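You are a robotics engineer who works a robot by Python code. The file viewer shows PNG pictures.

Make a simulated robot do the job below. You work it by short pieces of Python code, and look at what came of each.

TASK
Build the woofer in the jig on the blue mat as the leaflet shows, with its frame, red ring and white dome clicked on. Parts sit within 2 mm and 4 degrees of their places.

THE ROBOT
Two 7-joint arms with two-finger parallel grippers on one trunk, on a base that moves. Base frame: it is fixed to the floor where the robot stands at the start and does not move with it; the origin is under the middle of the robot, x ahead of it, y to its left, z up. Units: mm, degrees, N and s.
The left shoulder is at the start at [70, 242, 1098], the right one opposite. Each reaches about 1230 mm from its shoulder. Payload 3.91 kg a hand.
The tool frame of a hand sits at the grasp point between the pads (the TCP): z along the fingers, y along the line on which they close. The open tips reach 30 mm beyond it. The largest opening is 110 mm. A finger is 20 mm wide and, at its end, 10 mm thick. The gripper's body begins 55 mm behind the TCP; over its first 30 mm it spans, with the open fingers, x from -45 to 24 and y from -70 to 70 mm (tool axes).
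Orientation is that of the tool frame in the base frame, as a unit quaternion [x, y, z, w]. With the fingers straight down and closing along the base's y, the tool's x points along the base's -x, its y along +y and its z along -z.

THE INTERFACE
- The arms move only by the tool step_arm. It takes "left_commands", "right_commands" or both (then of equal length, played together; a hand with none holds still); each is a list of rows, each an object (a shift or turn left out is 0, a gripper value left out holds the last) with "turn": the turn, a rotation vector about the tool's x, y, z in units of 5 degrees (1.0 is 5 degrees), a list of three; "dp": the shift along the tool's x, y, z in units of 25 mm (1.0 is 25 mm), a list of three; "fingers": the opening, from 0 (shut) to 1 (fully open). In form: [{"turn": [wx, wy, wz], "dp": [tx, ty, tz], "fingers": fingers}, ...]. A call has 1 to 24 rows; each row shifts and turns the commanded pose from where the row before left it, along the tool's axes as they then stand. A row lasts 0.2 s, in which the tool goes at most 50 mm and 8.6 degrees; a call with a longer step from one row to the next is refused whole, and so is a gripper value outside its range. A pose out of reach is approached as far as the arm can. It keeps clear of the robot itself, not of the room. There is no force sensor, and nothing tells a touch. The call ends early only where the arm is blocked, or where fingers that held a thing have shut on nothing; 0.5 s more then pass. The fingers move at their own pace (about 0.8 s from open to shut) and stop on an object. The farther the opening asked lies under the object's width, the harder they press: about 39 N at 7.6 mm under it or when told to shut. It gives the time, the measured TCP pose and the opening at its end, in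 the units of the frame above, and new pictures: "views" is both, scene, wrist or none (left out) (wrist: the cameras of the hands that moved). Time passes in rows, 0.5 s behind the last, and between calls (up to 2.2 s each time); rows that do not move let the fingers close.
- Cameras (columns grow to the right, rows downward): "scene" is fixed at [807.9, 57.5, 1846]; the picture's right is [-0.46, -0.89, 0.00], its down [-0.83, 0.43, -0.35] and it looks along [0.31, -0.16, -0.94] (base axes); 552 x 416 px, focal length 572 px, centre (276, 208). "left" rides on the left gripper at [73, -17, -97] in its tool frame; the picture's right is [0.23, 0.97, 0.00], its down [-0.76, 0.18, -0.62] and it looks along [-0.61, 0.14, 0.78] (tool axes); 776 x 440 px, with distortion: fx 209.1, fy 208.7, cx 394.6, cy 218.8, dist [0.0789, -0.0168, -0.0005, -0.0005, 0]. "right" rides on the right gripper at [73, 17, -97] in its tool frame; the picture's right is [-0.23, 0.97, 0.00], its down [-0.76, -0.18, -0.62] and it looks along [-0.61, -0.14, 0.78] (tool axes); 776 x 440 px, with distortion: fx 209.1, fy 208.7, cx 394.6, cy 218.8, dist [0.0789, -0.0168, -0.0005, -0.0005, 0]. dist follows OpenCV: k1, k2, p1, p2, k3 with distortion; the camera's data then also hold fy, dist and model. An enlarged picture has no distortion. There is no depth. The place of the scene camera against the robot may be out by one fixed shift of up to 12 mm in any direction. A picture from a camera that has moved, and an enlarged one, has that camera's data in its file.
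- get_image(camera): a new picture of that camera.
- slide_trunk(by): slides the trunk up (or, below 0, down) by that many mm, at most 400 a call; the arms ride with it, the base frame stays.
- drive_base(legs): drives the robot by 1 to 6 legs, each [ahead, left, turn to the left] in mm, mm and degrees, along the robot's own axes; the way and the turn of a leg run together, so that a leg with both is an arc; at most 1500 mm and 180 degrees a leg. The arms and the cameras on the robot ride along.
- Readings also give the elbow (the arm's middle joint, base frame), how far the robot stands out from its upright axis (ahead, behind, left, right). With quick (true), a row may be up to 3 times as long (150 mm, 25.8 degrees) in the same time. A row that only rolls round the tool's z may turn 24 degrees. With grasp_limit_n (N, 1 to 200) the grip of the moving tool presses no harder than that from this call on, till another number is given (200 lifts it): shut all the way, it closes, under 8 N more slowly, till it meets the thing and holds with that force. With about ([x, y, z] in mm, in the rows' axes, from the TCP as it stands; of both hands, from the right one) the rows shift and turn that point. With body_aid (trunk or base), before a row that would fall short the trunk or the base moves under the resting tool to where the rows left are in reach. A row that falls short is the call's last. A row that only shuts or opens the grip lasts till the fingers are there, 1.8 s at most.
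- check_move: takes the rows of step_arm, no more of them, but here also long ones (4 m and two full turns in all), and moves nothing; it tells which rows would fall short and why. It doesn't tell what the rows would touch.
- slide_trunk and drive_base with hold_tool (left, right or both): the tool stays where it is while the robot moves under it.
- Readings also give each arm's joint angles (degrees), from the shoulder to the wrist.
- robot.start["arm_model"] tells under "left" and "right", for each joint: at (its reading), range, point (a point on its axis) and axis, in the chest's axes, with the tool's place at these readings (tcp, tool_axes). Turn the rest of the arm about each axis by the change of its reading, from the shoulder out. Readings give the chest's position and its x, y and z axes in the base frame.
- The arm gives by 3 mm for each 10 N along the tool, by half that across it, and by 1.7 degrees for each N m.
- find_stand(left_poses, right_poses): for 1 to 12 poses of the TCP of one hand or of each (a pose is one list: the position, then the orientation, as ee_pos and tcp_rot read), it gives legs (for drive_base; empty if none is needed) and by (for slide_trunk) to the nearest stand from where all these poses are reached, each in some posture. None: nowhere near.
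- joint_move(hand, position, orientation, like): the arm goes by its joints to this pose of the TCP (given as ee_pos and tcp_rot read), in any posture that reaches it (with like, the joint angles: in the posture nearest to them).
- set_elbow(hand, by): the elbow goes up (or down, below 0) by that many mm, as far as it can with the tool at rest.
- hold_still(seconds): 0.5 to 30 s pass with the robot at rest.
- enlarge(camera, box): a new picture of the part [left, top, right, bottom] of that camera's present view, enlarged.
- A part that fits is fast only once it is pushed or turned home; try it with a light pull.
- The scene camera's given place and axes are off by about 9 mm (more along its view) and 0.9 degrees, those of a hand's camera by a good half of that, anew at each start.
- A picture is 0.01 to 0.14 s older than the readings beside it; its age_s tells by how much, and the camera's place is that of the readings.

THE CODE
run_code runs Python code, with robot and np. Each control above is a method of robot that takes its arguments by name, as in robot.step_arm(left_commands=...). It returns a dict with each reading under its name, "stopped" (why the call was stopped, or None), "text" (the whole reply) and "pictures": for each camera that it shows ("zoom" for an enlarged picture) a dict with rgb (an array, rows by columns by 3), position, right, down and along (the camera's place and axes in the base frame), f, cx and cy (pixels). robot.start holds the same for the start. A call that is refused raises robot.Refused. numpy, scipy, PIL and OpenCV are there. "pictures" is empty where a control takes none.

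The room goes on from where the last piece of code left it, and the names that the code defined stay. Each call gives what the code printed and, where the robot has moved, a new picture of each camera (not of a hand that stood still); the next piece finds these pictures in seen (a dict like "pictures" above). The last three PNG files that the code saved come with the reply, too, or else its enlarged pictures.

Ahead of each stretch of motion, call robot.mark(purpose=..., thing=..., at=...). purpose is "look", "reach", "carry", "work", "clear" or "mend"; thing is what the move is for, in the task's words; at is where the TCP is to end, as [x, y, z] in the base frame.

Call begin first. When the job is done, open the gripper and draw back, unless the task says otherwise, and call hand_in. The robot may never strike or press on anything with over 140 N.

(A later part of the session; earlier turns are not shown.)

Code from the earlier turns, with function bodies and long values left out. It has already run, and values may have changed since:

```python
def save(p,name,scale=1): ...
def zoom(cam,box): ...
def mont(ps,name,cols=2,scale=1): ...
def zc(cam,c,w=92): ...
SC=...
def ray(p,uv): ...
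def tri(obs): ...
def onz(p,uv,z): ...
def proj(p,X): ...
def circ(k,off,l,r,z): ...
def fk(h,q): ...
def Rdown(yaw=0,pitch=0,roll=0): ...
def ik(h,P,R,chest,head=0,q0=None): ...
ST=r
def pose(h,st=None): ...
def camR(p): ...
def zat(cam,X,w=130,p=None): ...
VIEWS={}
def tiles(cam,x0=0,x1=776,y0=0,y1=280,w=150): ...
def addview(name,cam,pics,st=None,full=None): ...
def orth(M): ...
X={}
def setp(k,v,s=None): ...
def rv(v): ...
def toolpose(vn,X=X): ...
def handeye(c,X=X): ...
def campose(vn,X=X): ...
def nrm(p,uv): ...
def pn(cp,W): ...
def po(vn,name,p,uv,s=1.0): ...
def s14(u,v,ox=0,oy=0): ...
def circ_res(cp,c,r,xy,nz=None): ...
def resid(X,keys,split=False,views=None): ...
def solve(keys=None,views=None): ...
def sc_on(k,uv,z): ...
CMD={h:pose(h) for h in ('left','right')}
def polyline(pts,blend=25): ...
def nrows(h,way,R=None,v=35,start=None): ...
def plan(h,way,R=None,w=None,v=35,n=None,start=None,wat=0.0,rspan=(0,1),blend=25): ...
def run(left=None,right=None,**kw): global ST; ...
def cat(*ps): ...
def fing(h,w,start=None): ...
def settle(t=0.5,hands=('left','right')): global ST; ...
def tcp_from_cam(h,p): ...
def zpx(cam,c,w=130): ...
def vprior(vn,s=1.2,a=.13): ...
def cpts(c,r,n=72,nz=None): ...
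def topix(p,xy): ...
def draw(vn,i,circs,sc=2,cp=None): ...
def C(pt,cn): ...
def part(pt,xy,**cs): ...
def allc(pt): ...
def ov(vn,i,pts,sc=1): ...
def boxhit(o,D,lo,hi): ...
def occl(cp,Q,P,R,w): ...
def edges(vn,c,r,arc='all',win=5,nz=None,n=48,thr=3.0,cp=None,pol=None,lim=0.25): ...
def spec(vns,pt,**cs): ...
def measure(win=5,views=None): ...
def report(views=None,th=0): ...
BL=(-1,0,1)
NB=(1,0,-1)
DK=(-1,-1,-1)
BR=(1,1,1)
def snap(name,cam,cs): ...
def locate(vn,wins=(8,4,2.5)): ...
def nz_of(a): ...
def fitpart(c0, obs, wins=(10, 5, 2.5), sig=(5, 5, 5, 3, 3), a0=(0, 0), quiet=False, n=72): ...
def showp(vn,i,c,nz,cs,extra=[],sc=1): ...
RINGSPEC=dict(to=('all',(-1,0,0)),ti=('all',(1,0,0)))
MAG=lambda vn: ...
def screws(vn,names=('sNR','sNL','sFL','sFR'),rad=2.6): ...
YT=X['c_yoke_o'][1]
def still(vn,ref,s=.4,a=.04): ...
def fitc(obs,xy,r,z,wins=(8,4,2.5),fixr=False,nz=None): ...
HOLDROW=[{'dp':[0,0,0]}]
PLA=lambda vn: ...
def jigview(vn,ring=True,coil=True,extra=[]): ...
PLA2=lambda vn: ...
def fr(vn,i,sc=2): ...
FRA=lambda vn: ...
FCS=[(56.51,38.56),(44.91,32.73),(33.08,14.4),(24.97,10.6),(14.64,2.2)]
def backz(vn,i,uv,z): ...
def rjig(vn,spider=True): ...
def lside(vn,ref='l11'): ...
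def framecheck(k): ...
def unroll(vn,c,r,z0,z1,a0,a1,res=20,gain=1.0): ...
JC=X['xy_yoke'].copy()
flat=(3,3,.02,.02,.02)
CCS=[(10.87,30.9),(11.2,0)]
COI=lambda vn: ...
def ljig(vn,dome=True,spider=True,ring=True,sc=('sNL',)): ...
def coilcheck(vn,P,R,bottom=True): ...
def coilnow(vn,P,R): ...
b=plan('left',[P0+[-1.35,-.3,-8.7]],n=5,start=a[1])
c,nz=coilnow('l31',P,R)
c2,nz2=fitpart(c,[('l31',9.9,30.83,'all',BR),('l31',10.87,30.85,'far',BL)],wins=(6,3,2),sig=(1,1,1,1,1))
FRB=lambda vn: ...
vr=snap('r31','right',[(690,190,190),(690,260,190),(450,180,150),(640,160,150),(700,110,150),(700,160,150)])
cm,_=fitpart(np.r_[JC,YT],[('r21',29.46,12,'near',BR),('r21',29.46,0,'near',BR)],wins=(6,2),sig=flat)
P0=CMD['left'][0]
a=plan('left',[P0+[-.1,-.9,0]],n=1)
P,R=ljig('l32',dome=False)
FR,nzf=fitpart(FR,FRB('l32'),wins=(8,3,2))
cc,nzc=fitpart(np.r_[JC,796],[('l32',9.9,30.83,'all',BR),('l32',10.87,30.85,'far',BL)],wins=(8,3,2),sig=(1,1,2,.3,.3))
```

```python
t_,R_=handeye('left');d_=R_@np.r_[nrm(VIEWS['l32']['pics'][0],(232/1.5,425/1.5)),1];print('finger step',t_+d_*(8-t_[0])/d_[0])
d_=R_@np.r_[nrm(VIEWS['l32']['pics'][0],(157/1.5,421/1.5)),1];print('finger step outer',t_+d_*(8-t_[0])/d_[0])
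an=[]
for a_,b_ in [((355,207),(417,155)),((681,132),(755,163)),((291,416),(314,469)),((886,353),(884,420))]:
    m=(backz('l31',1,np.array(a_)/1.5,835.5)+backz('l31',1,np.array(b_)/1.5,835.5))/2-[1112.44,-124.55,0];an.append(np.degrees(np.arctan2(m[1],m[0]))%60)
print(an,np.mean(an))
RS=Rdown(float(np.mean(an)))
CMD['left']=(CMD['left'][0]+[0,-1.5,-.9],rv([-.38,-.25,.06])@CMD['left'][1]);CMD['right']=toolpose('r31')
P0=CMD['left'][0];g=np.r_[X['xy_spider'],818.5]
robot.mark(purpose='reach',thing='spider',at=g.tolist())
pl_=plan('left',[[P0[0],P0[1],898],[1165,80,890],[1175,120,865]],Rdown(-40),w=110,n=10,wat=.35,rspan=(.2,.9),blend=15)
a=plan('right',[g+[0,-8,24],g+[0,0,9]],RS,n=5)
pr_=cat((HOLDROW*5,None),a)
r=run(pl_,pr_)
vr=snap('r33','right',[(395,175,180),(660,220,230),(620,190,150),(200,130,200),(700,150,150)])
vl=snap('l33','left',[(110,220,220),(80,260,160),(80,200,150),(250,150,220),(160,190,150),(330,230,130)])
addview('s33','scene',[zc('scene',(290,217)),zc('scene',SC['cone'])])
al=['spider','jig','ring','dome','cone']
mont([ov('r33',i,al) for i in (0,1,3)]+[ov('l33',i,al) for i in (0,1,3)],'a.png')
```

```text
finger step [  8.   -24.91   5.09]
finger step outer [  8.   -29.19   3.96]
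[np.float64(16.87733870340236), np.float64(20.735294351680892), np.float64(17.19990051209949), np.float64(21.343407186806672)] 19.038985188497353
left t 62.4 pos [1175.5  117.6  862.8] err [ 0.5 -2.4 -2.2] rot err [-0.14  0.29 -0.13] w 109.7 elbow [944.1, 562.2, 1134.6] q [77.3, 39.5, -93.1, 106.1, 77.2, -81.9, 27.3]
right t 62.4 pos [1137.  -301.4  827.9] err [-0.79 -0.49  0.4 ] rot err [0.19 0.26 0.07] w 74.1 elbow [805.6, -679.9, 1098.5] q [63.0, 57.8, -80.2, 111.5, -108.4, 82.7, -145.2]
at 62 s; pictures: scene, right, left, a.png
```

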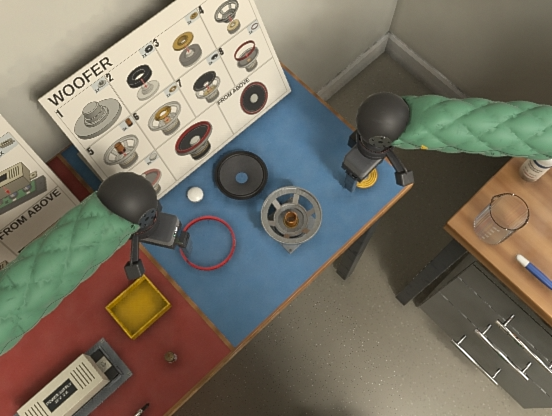

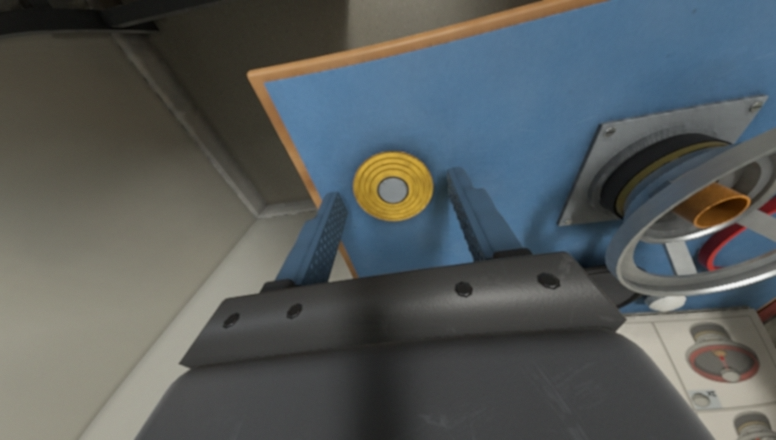

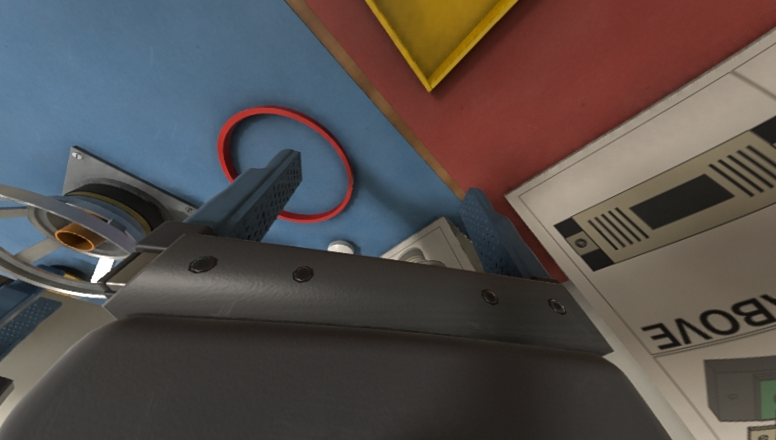

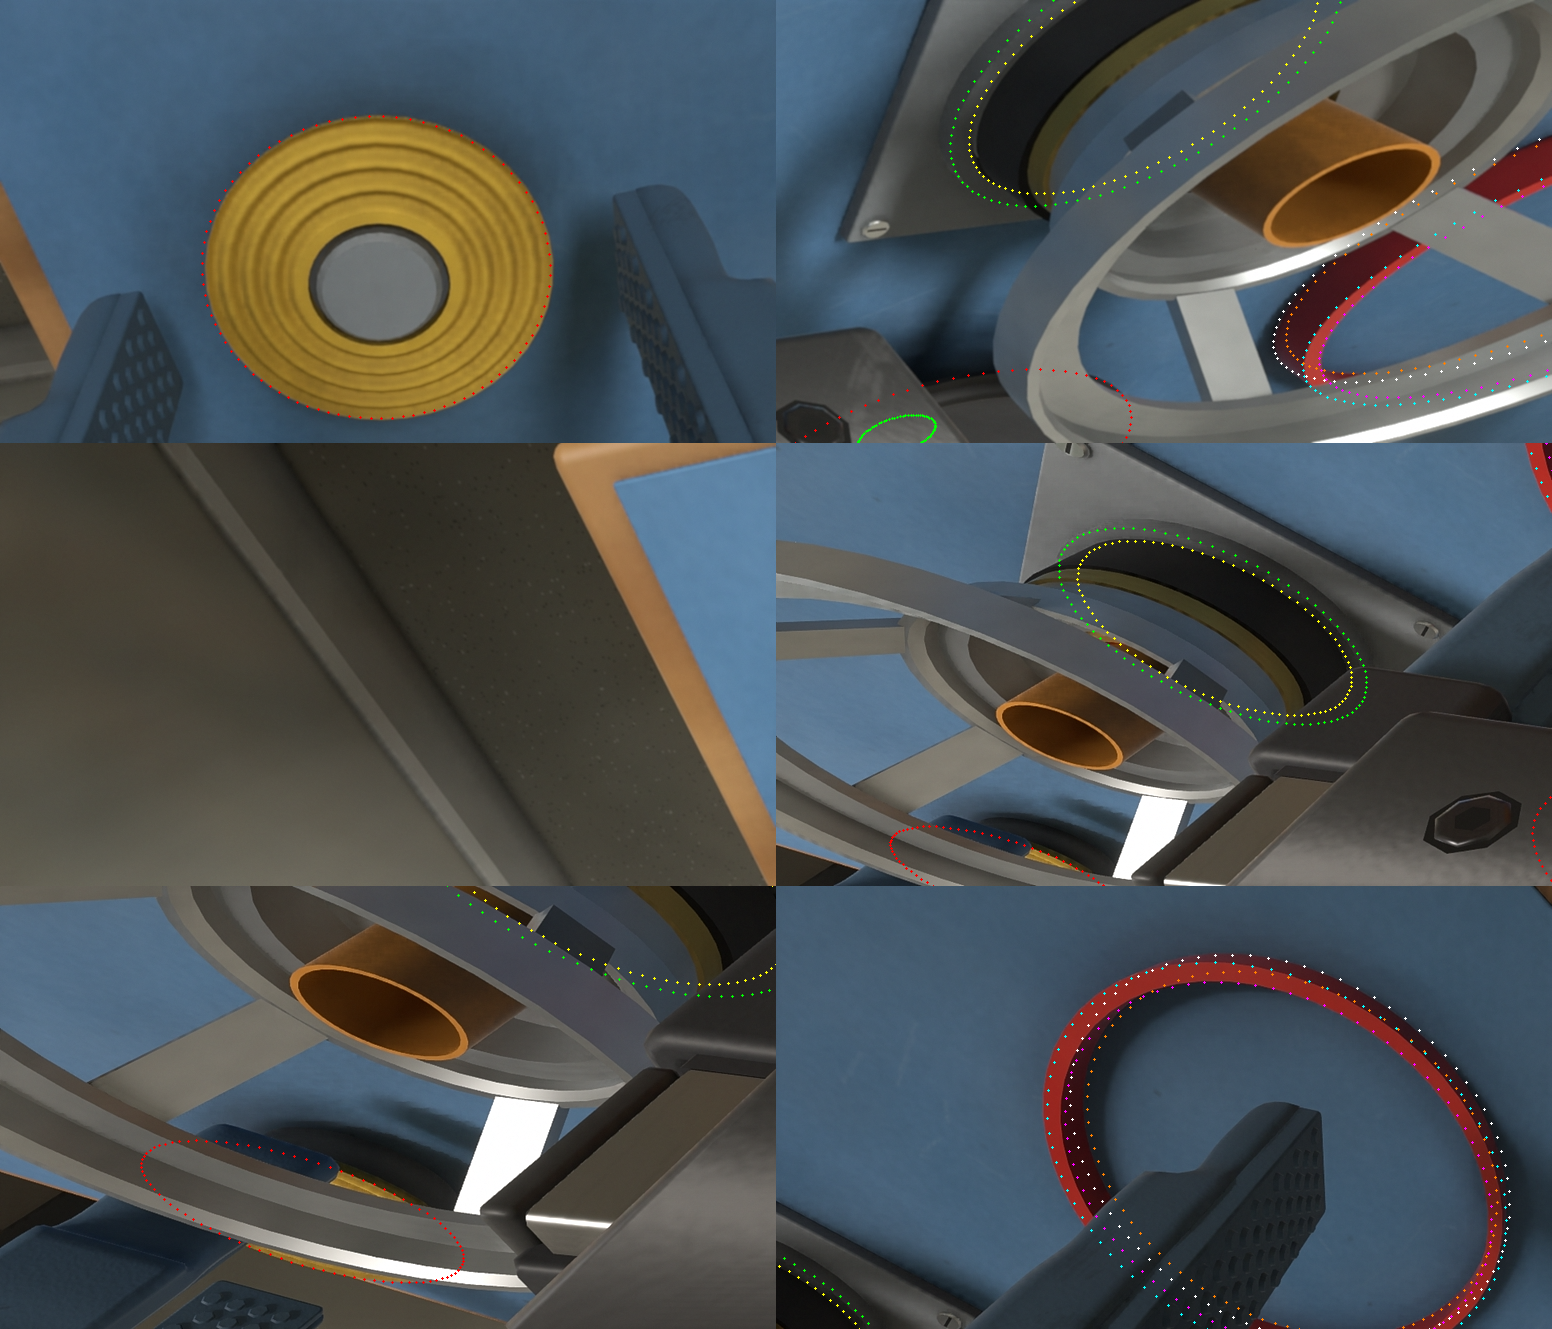

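```python
VIEWS['r33']['pics']+=[zpx('right',(720,110)),zpx('right',(620,135))]
VIEWS['l33']['pics']+=[zpx('left',(80,160)),zpx('left',(320,190))]
screws('r33',('sNR','sFR','sNL'));spec('r33','spider',o=('far',BL));po('r33','mc',VIEWS['r33']['pics'][3],(616,40),2);locate('r33',(5,2))
screws('l33',('sNL','sFL'));spec('l33','ring',**RINGSPEC);locate('l33',(5,2))
CT=lambda vn:[(vn,9.9,30.83,'all',BR),(vn,10.87,30.85,'far',BL)]
cc,nzc=fitpart(cc,CT('r33')+CT('l33')+CT('s33'),wins=(6,3,2),sig=(1,1,2,.5,.5));print('coil top',cc+30.85*nzc)
FR,nzf=fitpart(FR,FRB('s33')+[(vn,56.5,30.4,'near',None) for vn in('l33','r33')]+[('l33',56.51,38.56,'near',None),('r33',56.51,38.56,'near',None)],wins=(5,3,2));print('frame vs jig',FR[:2]-JC)
CMD['right']=toolpose('r33')
g=np.r_[X['xy_spider'],818.3]
a=plan('right',[g],RS,n=2)
r=run(right=cat(a,(HOLDROW,a[1]),fing('right',53,a[1])),grasp_limit_n=15)
vr=snap('r34','right',[(395,185,180),(720,110),(620,135),(570,225),(230,90)])
screws('r34',('sNR','sFR','sNL'));solve(['v_r34'],['r34']);screws('r34',('sNR','sFR','sNL'));P,R=locate('r34',(2,))
print(fitc([('r33','near',NB),('s','near',NB),('r2','near',NB),('r20','near',NB)],X['xy_spider'],11.8,792.2,wins=(4,2)))
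SPI=lambda vn:[(vn,29.04,1.2,'far',BL),(vn,29.04,0,'near',BL)]
c,nz=fitpart(np.r_[X['xy_spider'],790.4],SPI('r34'));HOLD=R.T@(c-P);print('in tool',HOLD,np.degrees(R.T@nz))
SCS=[(29.04,0),(29.04,1.2),(11.7,1.9)]
mont([showp('r34',0,c,nz,SCS,sc=1.5)],'a.png',1)
```

```text
r33 [('sNR', [0.16, 0.58], 38), ('sFR', [0.18, 0.55], 70), ('sNL', [0.05, 0.86], 44)]
r33 tool [1136.35 -300.63  826.89] vs cmd [-1.44  0.28 -0.61] [0.04 0.13 0.01] | vs reading [-0.65  0.77 -1.01] dv [-0.32 -0.46  0.12 -0.09 -0.07 -0.06] sd [0.11 0.05 0.1  0.04 0.07 0.03]
('P', 'r33', 'mc') 2 1.18; 
l33 [('sNL', [-0.56, -0.9], 58)]
l33 tool [1175.74  119.31  862.75] vs cmd [ 0.74 -0.69 -2.25] [-0.05  0.26 -0.13] | vs reading [ 0.24  1.71 -0.05] dv [ 0.6   0.81  0.05  0.01 -0.01 -0.02] sd [0.1  0.06 0.14 0.05 0.06 0.03]

part [1112.31 -125.39  796.35    0.16    0.18] sd [0.06 0.06 0.02 0.12 0.09] [('r33', 9.9, 69, 0.13), ('r33', 10.9, 32, 0.18), ('s33', 9.9, 72, 0.13), ('s33', 10.9, 31, 0.07)]
coil top [1112.39 -125.3   827.19]
part [1111.63 -125.17  804.79    0.13    0.05] sd [0.07 0.06 0.06 0.1  0.04] [('s33', 56.5, 34, 0.09), ('s33', 45.3, 25, 0.42), ('s33', 25.0, 29, 0.19), ('s33', 56.5, 24, 0.2), ('l33', 56.5, 8, 0.28), ('r33', 56.5, 11, 0.87), ('l33', 56.5, 6, 0.44), ('r33', 56.5, 9, 0.45)]
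frame vs jig [-0.89  0.67]
right t 64.1 pos [1138.6 -301.4  818.3] err [ 0.81 -0.49  0.  ] rot err [-0.11 -0.02  0.07] w 58.2 elbow [807.1, -675.4, 1093.3] q [62.6, 57.4, -80.5, 111.0, -109.2, 82.3, -145.3]
r34 [('sNR', [0.44, -0.56], 34)]
r34 [('sNR', [-0.0, -0.0], 34)]
r34 tool [1137.6  -300.34  818.35] vs cmd [-0.19  0.58  0.05] [-0.08 -0.04  0.11] | vs reading [-1.    1.06  0.05] dv [-0.47  0.31  0.22  0.01  0.01  0.01] sd [0.33 0.88 0.85 0.13 0.13 0.13]

(array([ 11.88, 791.85]), array([0.04, 0.07]), [27, 30, 28, 29], 0.1)
part [1137.34 -300.48  790.37    0.01    0.36] sd [0.13 0.05 0.24 0.25 0.19] [('r34', 29.0, 29, 0.1), ('r34', 29.0, 22, 0.13)]
in tool [ 0.3  -0.01 27.99] [ -0.13   0.25 -57.3 ]
at 64 s; pictures: scene, right, a.png
```

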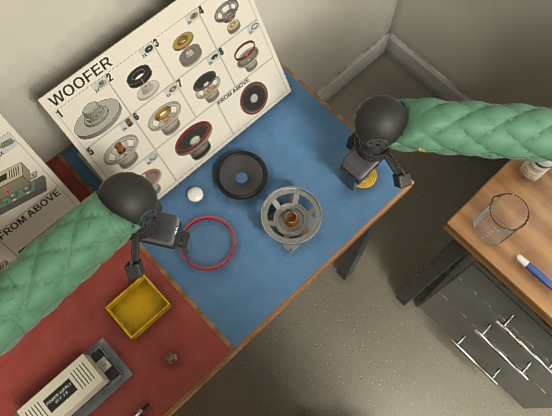

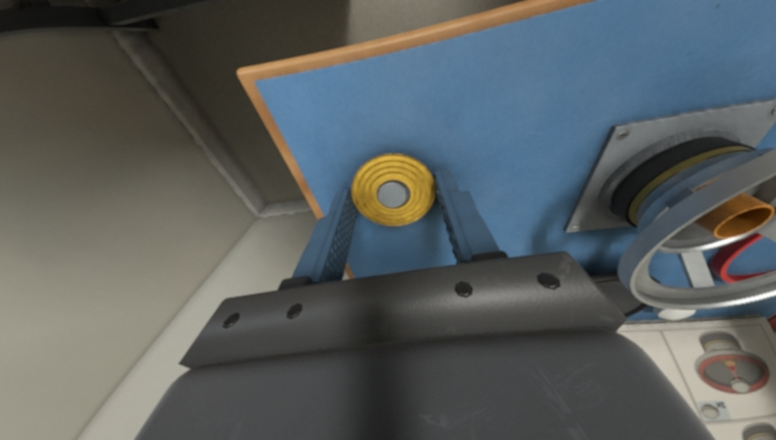

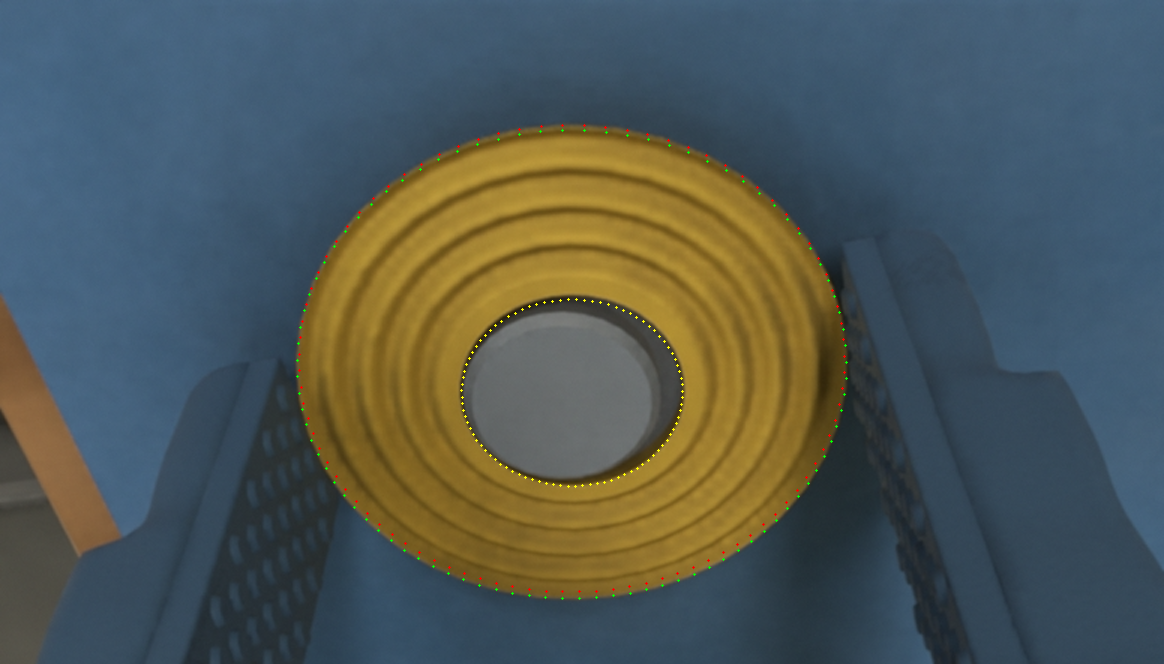

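```python
CTOP=cc+30.85*nzc
AIM=.6*CTOP[:2]+.4*FR[:2]
tgt=np.r_[AIM,CTOP[2]+5.5]-RS@HOLD
robot.mark(purpose='carry',thing='spider',at=[tgt[0],tgt[1],849.7])
P0=CMD['right'][0]
a=plan('right',[P0+[0,0,7]],n=1)
b=plan('right',[[P0[0],P0[1]+10,890],[tgt[0],tgt[1],897],tgt],RS,v=26,blend=20,start=a[1])
r=run(right=cat(a,b))
def rjig2(vn,ring=True):
    v=snap(vn,'right',[(395,185,150),(395,175,330),(330,160,150),(460,150,150),(660,70,200),(570,130,200),(540,205,130),(370,90,130)])
    if ring: spec(vn,'ring',**RINGSPEC)
    spec(vn,'dome',o=('far',DK))
    screws(vn);locate(vn,(8,4));screws(vn);return locate(vn,(3,2))
P,R=rjig2('r35')
SPI2=lambda vn:[(vn,29.04,1.2,'far',BL),(vn,29.04,0,'near',BL)]
c,nz=fitpart(P+R@HOLD,SPI2('r35'),wins=(8,3,2));print('in tool',R.T@(c-P),np.degrees(R.T@nz),'rel coil',c-CTOP)
f2,nz2=fitpart(FR,[FRB('r35')[i] for i in (0,1,3)],wins=(6,3,2));print(f2-FR)
mont([showp('r35',0,c,nz,SCS),showp('r35',1,FR,nzf,FCS,['jig']),ov('r35',4,al),ov('r35',5,al)],'a.png')
```

```text
right t 66.9 pos [1112.  -121.5  860.2] err [-0.37  3.64 -0.48] rot err [-0.21 -0.15  0.19] w 58.2 elbow [907.8, -582.9, 1072.0] q [66.0, 42.9, -81.4, 115.0, -109.8, 90.0, -128.1]
r35 [('sNL', [-0.18, 0.29], 44)]
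r35 tool [1111.88 -121.35  860.81] vs cmd [-0.49  3.79  0.13] [-0.15 -0.13  0.08] | vs reading [-0.12  0.15  0.61] dv [-0.09 -0.51  0.96 -0.01 -0.06 -0.1 ] sd [0.15 0.09 0.27 0.07 0.1  0.03]

r35 [('sNL', [0.02, 0.01], 45)]
r35 tool [1111.88 -121.35  860.81] vs cmd [-0.49  3.79  0.13] [-0.15 -0.13  0.08] | vs reading [-0.12  0.15  0.61] dv [-0.09 -0.51  0.96 -0.01 -0.05 -0.1 ] sd [0.15 0.09 0.27 0.07 0.1  0.03]

part [1111.76 -121.59  833.02    0.33    0.23] sd [0.17 0.06 0.3  0.35 0.25] [('r35', 29.0, 29, 0.26), ('r35', 29.0, 22, 0.86)]
in tool [ 0.23 -0.1  27.79] [ -0.46  -0.07 -57.29] rel coil [-0.63  3.71  5.82]
part [1111.83 -125.12  804.46   -0.09    0.09] sd [0.09 0.06 0.09 0.13 0.16] [('r35', 56.5, 18, 0.29), ('r35', 45.3, 21, 0.23), ('r35', 56.5, 13, 0.46)]
[ 0.2   0.05 -0.33]
at 67 s; pictures: scene, right, a.png
```

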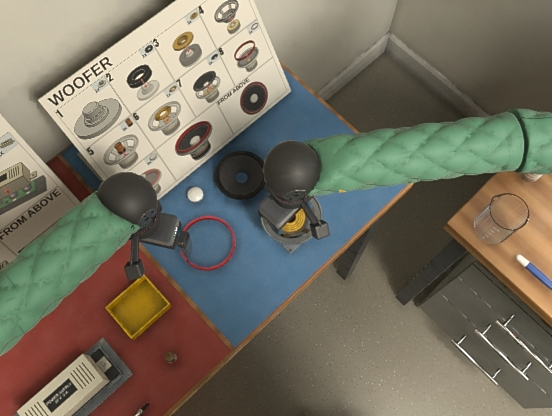

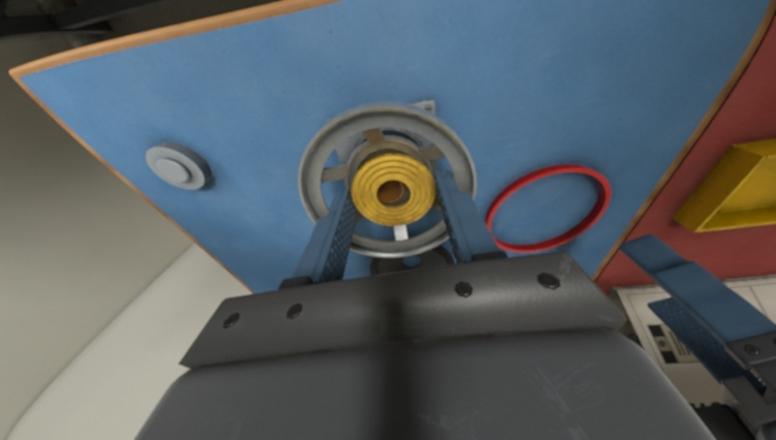

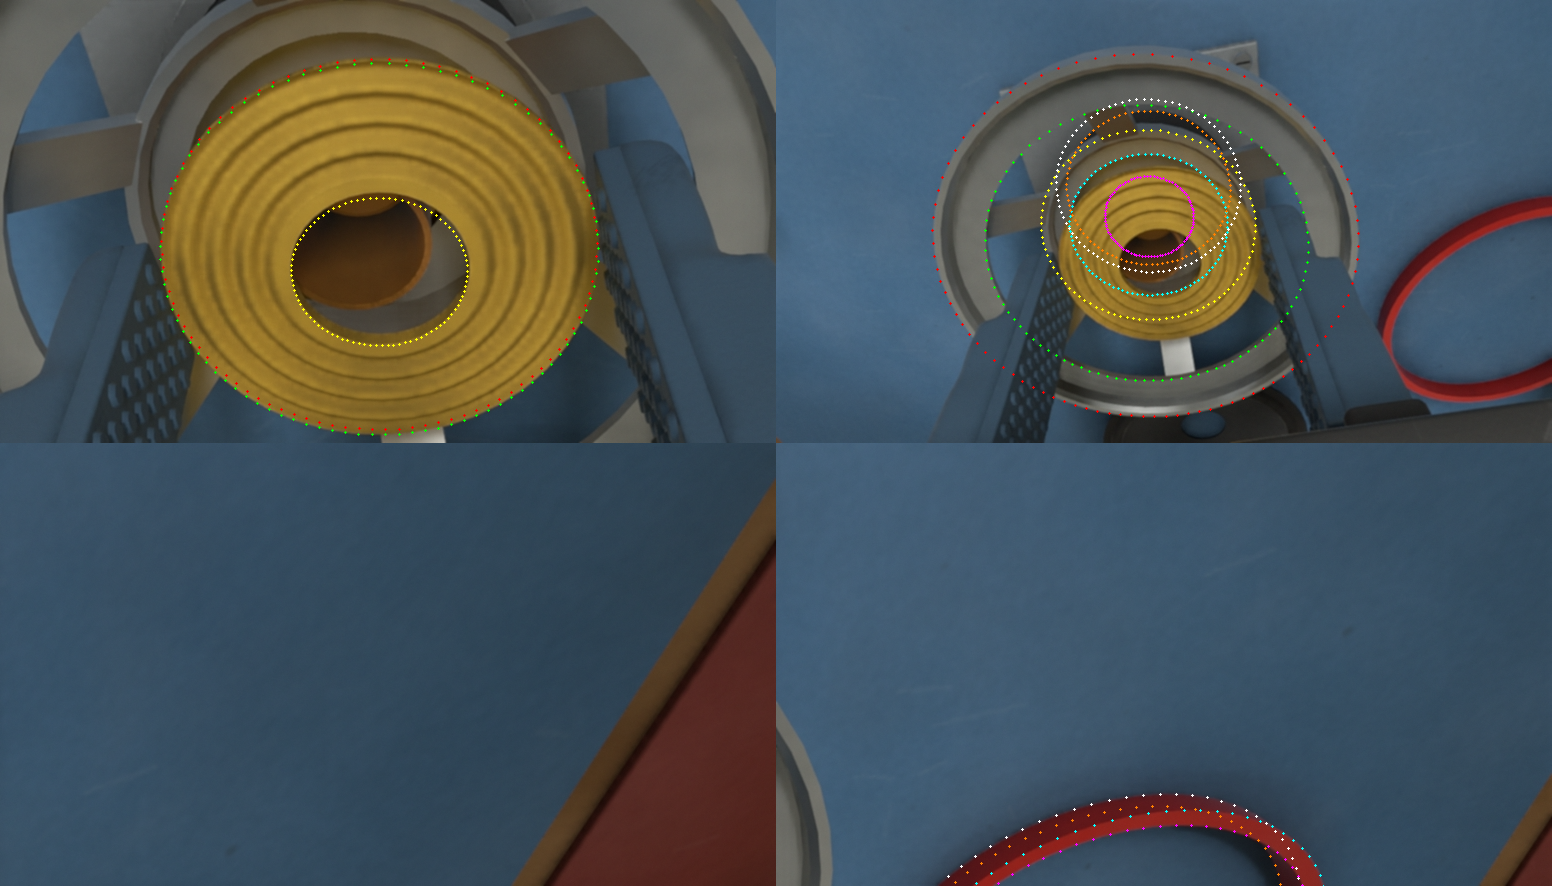

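```python
def rjig2(vn,ring=True):
    v=snap(vn,'right',[(395,185,150),(395,175,330),(330,170,150),(460,160,150),(550,205,180),(400,115,150),(50,75,130),(400,245,150)])
    if ring: spec(vn,'ring',**RINGSPEC)
    screws(vn);locate(vn,(8,4));screws(vn);return locate(vn,(3,2))
HOLD=np.array([.28,-.05,27.92])
c=P+R@HOLD
r=run(right=plan('right',[CMD['right'][0]+np.r_[AIM+[.1,0]-c[:2],-3]],n=2))
def spicheck(vn):
    P,R=rjig2(vn)
    c,nz=fitpart(P+R@HOLD,SPI2(vn)+[(vn,11.88,1.45,'near',BR)],wins=(8,3,2));print('in tool',R.T@(c-P),np.degrees(R.T@nz),'rel coil',c-CTOP)
    f2,nz2=fitpart(FR,[FRB(vn)[i] for i in (0,1,3)],wins=(6,3,2));print('frame moved',f2-FR)
    mont([draw(vn,0,[(c+1.45*nz,11.88,nz),(c,29.04,nz),(CTOP,10.87)],1.5)],'a.png',1)
    return P,R,c,nz
P,R,c,nz=spicheck('r36')
```

```text
right t 67.6 pos [1112.7 -126.9  857.8] err [-0.16  1.93  0.12] rot err [-0.21 -0.15  0.19] w 58.2 elbow [905.1, -580.0, 1069.6] q [65.8, 43.4, -81.5, 115.0, -110.0, 89.7, -128.6]
r36 [('sNL', [-0.5, -1.98], 43)]
r36 tool [1112.37 -125.05  857.58] vs cmd [-0.49  3.78 -0.1 ] [-0.1  -0.1   0.12] | vs reading [-0.33  1.85 -0.22] dv [ 0.18  1.55  1.26  0.1  -0.04 -0.08] sd [0.15 0.1  0.29 0.07 0.1  0.03]

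r36 [('sNL', [0.01, -0.0], 43)]
r36 tool [1112.37 -125.04  857.58] vs cmd [-0.49  3.79 -0.1 ] [-0.1  -0.1   0.12] | vs reading [-0.33  1.86 -0.22] dv [ 0.18  1.55  1.26  0.1  -0.04 -0.08] sd [0.15 0.1  0.29 0.07 0.1  0.03]

part [1112.14 -125.19  829.65    0.08    0.28] sd [0.17 0.05 0.28 0.27 0.27] [('r36', 29.0, 29, 0.44), ('r36', 29.0, 14, 0.71), ('r36', 11.9, 27, 0.49)]
in tool [ 0.29  0.   27.93] [ -0.23   0.11 -57.3 ] rel coil [-0.25  0.11  2.45]
part [1111.86 -125.25  804.58    0.01    0.04] sd [0.08 0.06 0.08 0.11 0.15] [('r36', 56.5, 14, 0.18), ('r36', 45.3, 22, 0.17), ('r36', 56.5, 13, 0.44)]
frame moved [ 0.23 -0.07 -0.21]
at 68 s; pictures: scene, right, a.png
```

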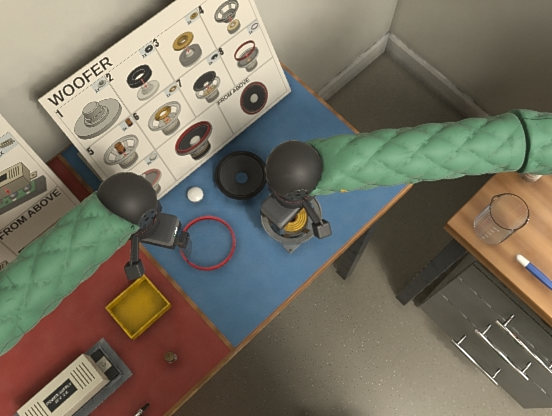

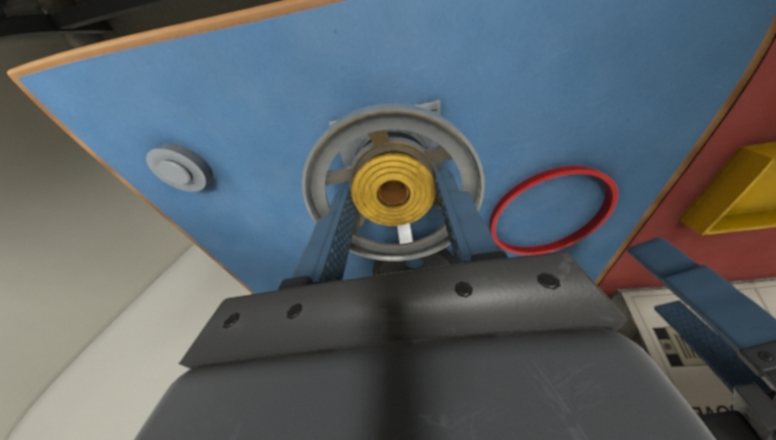

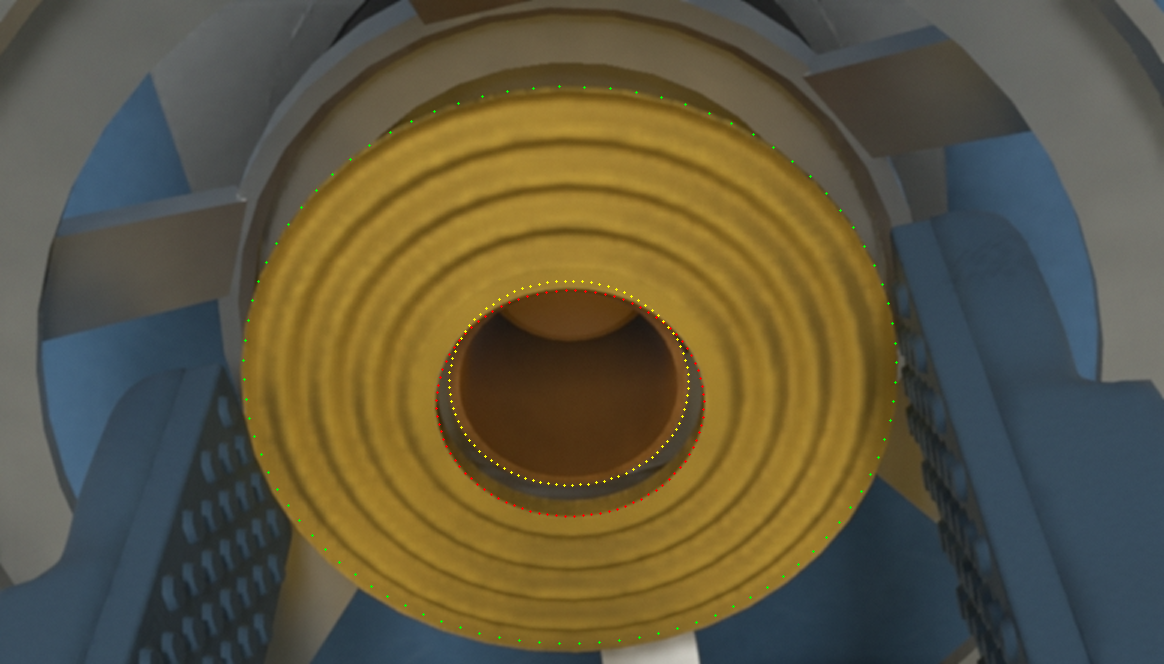

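```python
r=run(right=plan('right',[CMD['right'][0]+[.15,-.05,-4.4]],n=3))
P,R,c,nz=spicheck('r37')
```

```text
right t 68.7 pos [1113.1 -126.9  852.3] err [ 0.09  1.98 -0.98] rot err [-0.21 -0.15  0.07] w 58.2 elbow [902.4, -583.4, 1067.0] q [65.5, 43.3, -81.7, 114.7, -110.3, 89.4, -128.8]
r37 [('sNL', [0.18, 0.28], 44)]
r37 tool [1113.02 -126.39  852.5 ] vs cmd [ 0.02  2.49 -0.78] [-0.15 -0.13  0.12] | vs reading [-0.08  0.51  0.2 ] dv [-0.29 -0.39  0.59  0.03 -0.01  0.05] sd [0.15 0.09 0.28 0.06 0.1  0.03]

r37 [('sNL', [0.0, 0.01], 44)]
r37 tool [1113.02 -126.39  852.49] vs cmd [ 0.02  2.49 -0.79] [-0.15 -0.13  0.12] | vs reading [-0.08  0.51  0.19] dv [-0.29 -0.39  0.58  0.03 -0.01  0.05] sd [0.15 0.09 0.28 0.06 0.1  0.03]

part [1112.75 -126.52  824.57   -0.06    0.55] sd [0.18 0.04 0.29 0.27 0.25] [('r37', 29.0, 29, 0.52), ('r37', 29.0, 14, 1.48), ('r37', 11.9, 27, 0.19)]
in tool [ 0.34  0.06 27.92] [ -0.2    0.36 -57.29] rel coil [ 0.36 -1.22 -2.62]
part [1111.84 -125.29  804.71    0.01    0.03] sd [0.07 0.06 0.07 0.1  0.15] [('r37', 56.5, 14, 0.26), ('r37', 45.3, 21, 0.26), ('r37', 56.5, 12, 0.38)]
frame moved [ 0.21 -0.12 -0.07]
at 69 s; pictures: scene, right, a.png
```

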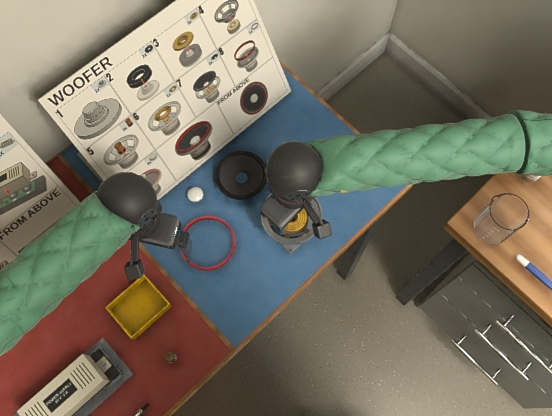

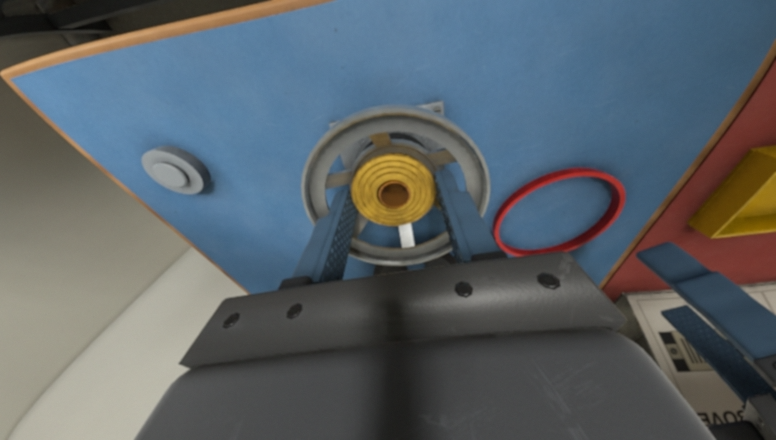

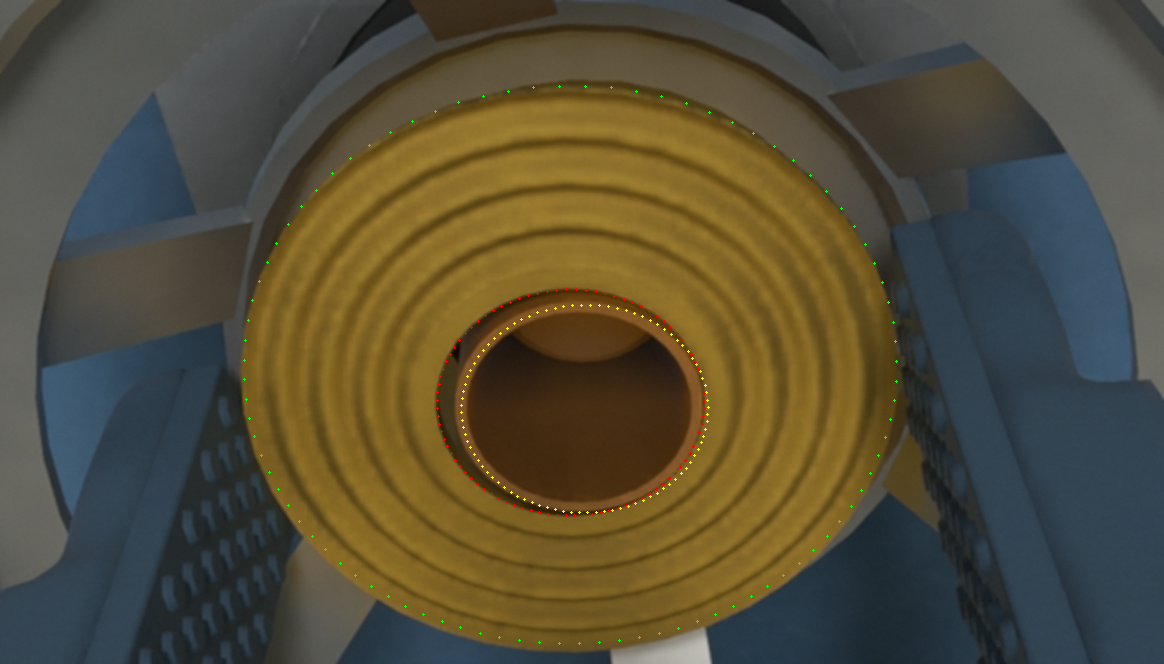

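```python
a=plan('right',[CMD['right'][0]+[-.6,.9,-2.7]],n=2)
r=run(right=cat(a,(HOLDROW*2,a[1]),fing('right',63,a[1])))
P,R=rjig2('r38')
def lside2(vn,ref='l33'):
    v=snap(vn,'left',[(110,220,220),(80,260,160),(80,215,150),(250,150,220),(160,190,150),(80,160),(320,190)]);still(vn,ref,.5,.05);v['others']=[(*pose('right'),ST['right_width'])]
    screws(vn,('sNL','sFL'));spec(vn,'ring',**RINGSPEC);return locate(vn,(5,2))
lside2('l38')
FR,nzf=fitpart(FR,[FRB('r38')[i] for i in (0,1,3)]+[('l38',56.5,30.4,'near',None),('l38',56.51,38.56,'near',None)],wins=(6,3,2))
c,nz=fitpart(FR+[0,0,10.7],[('r38',29.04,1.2,'far',BL),('r38',11.88,1.45,'near',BR),('r38',29.04,1.2,'near',BL),('l38',29.04,1.2,'far',BL)],wins=(10,4,2));print('spider rel frame',c-FR)
mont([showp('r38',0,c,nz,SCS,sc=1.5),showp('l38',1,c,nz,SCS,sc=1.5)],'a.png',1)
```

```text
right t 70.4 pos [1113.2 -125.8  850. ] err [ 0.79  2.18 -0.58] rot err [-0.11 -0.02  0.19] w 63.2 elbow [904.9, -583.8, 1066.8] q [65.4, 43.3, -81.8, 114.6, -110.4, 89.2, -128.8]
r38 [('sNL', [0.69, -0.02], 43)]
r38 tool [1112.67 -125.87  849.51] vs cmd [ 0.26  2.11 -1.07] [-0.06  0.01  0.1 ] | vs reading [-0.53 -0.07 -0.49] dv [-0.71 -0.03 -0.12  0.03 -0.03 -0.06] sd [0.14 0.1  0.28 0.07 0.1  0.03]

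r38 [('sNL', [0.01, 0.0], 43)]
r38 tool [1112.67 -125.87  849.51] vs cmd [ 0.26  2.11 -1.07] [-0.06  0.01  0.1 ] | vs reading [-0.53 -0.07 -0.49] dv [-0.71 -0.03 -0.12  0.03 -0.03 -0.06] sd [0.14 0.1  0.28 0.07 0.1  0.03]

l38 [('sNL', [-0.08, -0.38], 61)]
l38 tool [1175.71  119.66  862.87] vs cmd [ 0.71 -0.34 -2.13] [-0.03  0.25 -0.11] | vs reading [0.11 1.56 0.07] dv [-0.03  0.35  0.12  0.02 -0.01  0.02] sd [0.07 0.05 0.11 0.03 0.04 0.02]

part [1112.31 -126.29  804.54    0.13   -0.07] sd [0.07 0.05 0.07 0.09 0.09] [('r38', 56.5, 11, 0.37), ('r38', 45.3, 24, 0.49), ('r38', 56.5, 12, 0.51), ('l38', 56.5, 8, 0.56), ('l38', 56.5, 7, 0.3)]
part [1112.64 -126.11  815.79   -1.03   -0.19] sd [0.15 0.05 0.26 0.27 0.27] [('r38', 29.0, 39, 0.55), ('r38', 11.9, 27, 0.5), ('r38', 29.0, 21, 2.01)]
spider rel frame [ 0.33  0.18 11.25]
at 70 s; pictures: scene, right, a.png
```

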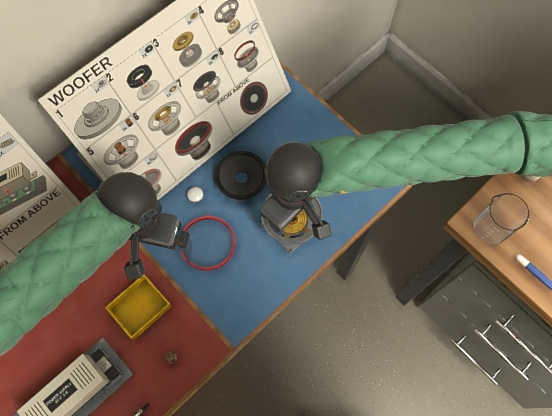

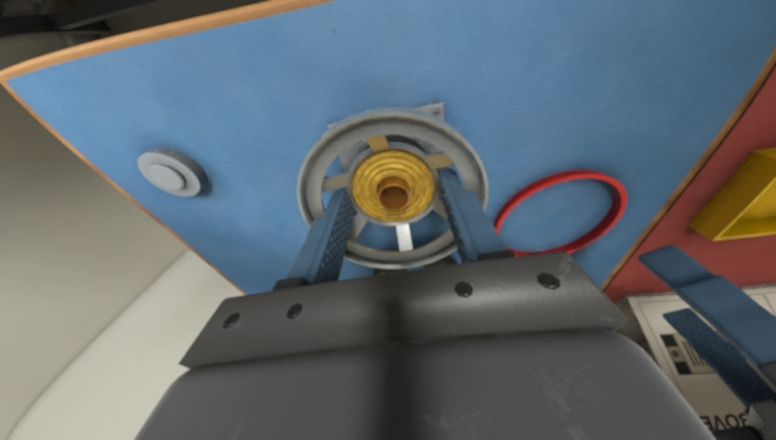

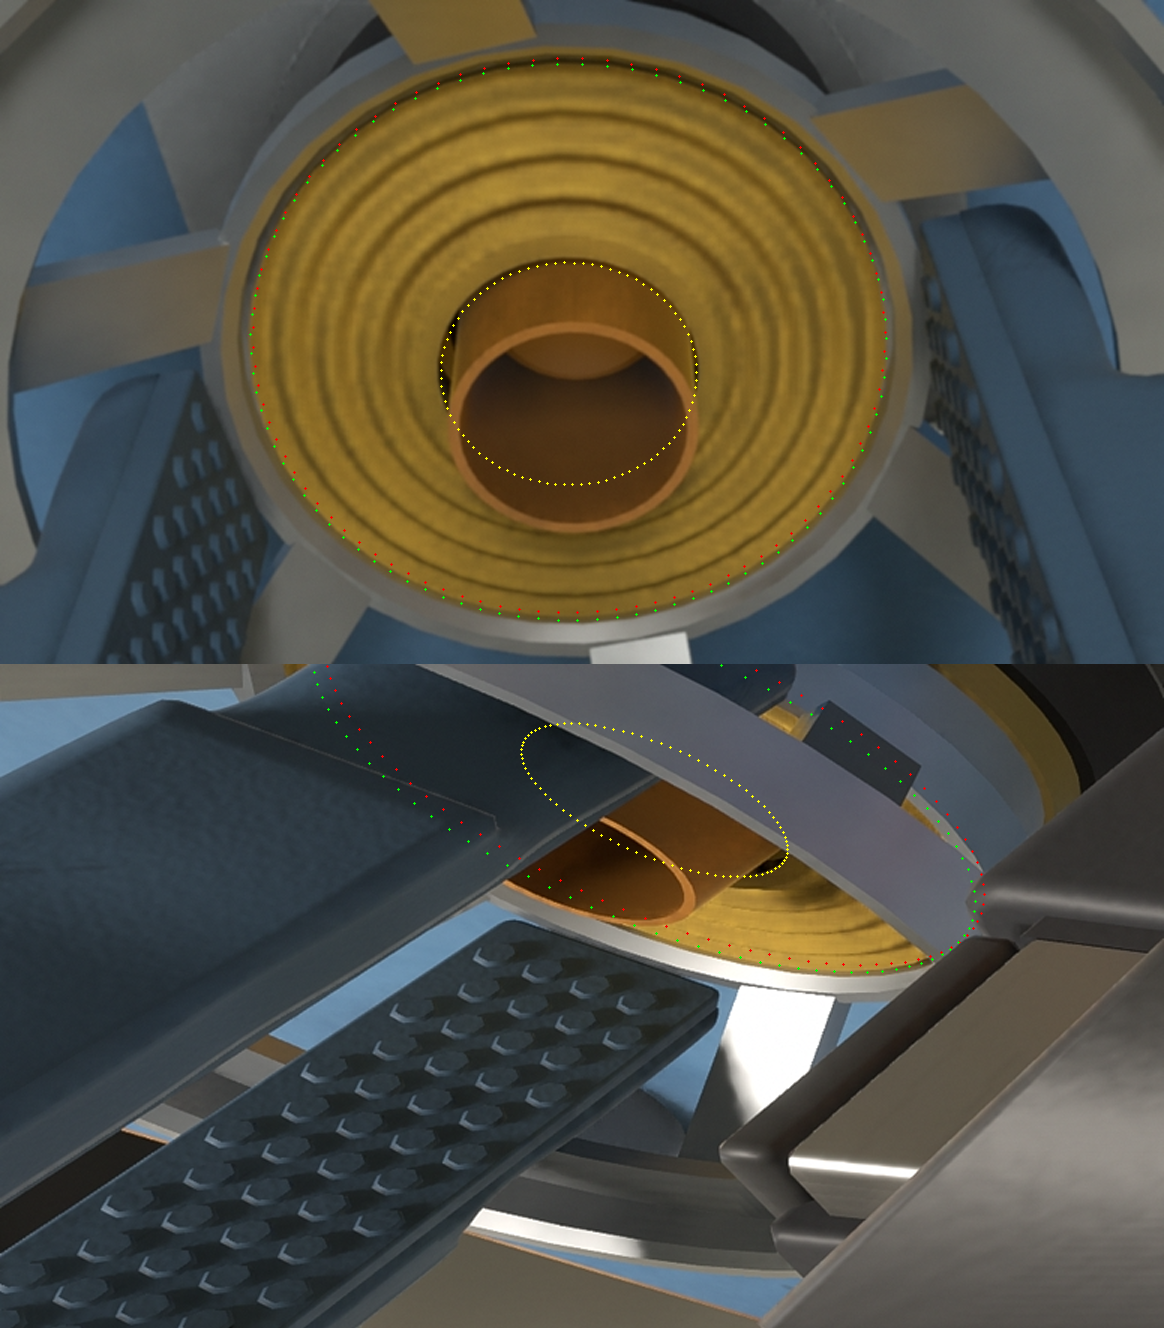

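```python
vs=['s','l1','r1','r2','r11','r21']
print('cone far',fitc([(v_,'far',BL) for v_ in vs[:5]],X['xy_cone'],53.07,795.5,wins=(4,2)))
print('cone near',fitc([(v_,'near',BL) for v_ in vs],X['xy_cone'],53.07,794.5,wins=(4,2)))
print('hole near',fitc([(v_,'near',NB) for v_ in ('s','l1','r1','r11')],X['xy_cone'],11.8,780.6,wins=(4,2)))
print('hole far',fitc([(v_,'far',NB) for v_ in vs],X['xy_cone'],11.8,779.4,wins=(4,2)))
P0=CMD['right'][0];g=np.r_[X['xy_cone'],823]
RK=Rdown(10)
robot.mark(purpose='reach',thing='cone',at=g.tolist())
CMD['right']=(P0+[0,1.2,0],CMD['right'][1]);P0=CMD['right'][0]
a=plan('right',[P0+[0,0,12]],w=57,n=2)
b=plan('right',[[P0[0],P0[1],900],[g[0]-10,g[1]-3,885],g+[0,0,14]],RK,w=110,wat=.3,v=30,blend=18,start=a[1],rspan=(.2,.9))
r=run(right=cat(a,b))
vr=snap('r39','right',[(395,185,300),(320,195,150),(465,170,150),(395,140,150),(395,225,150),(560,185,150),(650,60,250),(300,30,250)])
lside2('l39');addview('s39','scene',[zc('scene',(290,217))])
mont([ov('r39',i,al) for i in (0,5,6,7)]+[showp('l39',1,c,nz,SCS),showp('s39',0,c,nz,SCS)],'a.png')
```

```text
cone far (array([ 52.89, 795.21]), array([0.07, 0.09]), [32, 34, 34, 0, 27], 0.15)
cone near (array([ 52.7 , 793.53]), array([0.11, 0.23]), [28, 27, 26, 0, 8, 0], 0.18)
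hole near (array([ 11.82, 780.53]), array([0.09, 0.15]), [30, 30, 30, 28], 0.26)
hole far (array([ 12.01, 779.2 ]), array([0.09, 0.11]), [30, 25, 31, 0, 26, 0], 0.29)
right t 73.4 pos [1246.7  -84.5  834.5] err [ 0.8  -0.74 -2.5 ] rot err [-0.34 -0.03  0.1 ] w 109.7 elbow [960.4, -499.4, 1059.9] q [67.7, 32.7, -80.8, 94.2, -109.5, 88.1, -129.6]
l39 [('sNL', [-0.17, -0.9], 82)]
l39 tool [1175.79  120.29  862.81] vs cmd [ 0.79  0.29 -2.19] [-0.04  0.26 -0.1 ] | vs reading [ 0.69  0.59 -0.09] dv [ 0.05  0.97  0.06  0.01 -0.    0.03] sd [0.07 0.05 0.11 0.03 0.04 0.02]
at 73 s; pictures: scene, right, a.png
```

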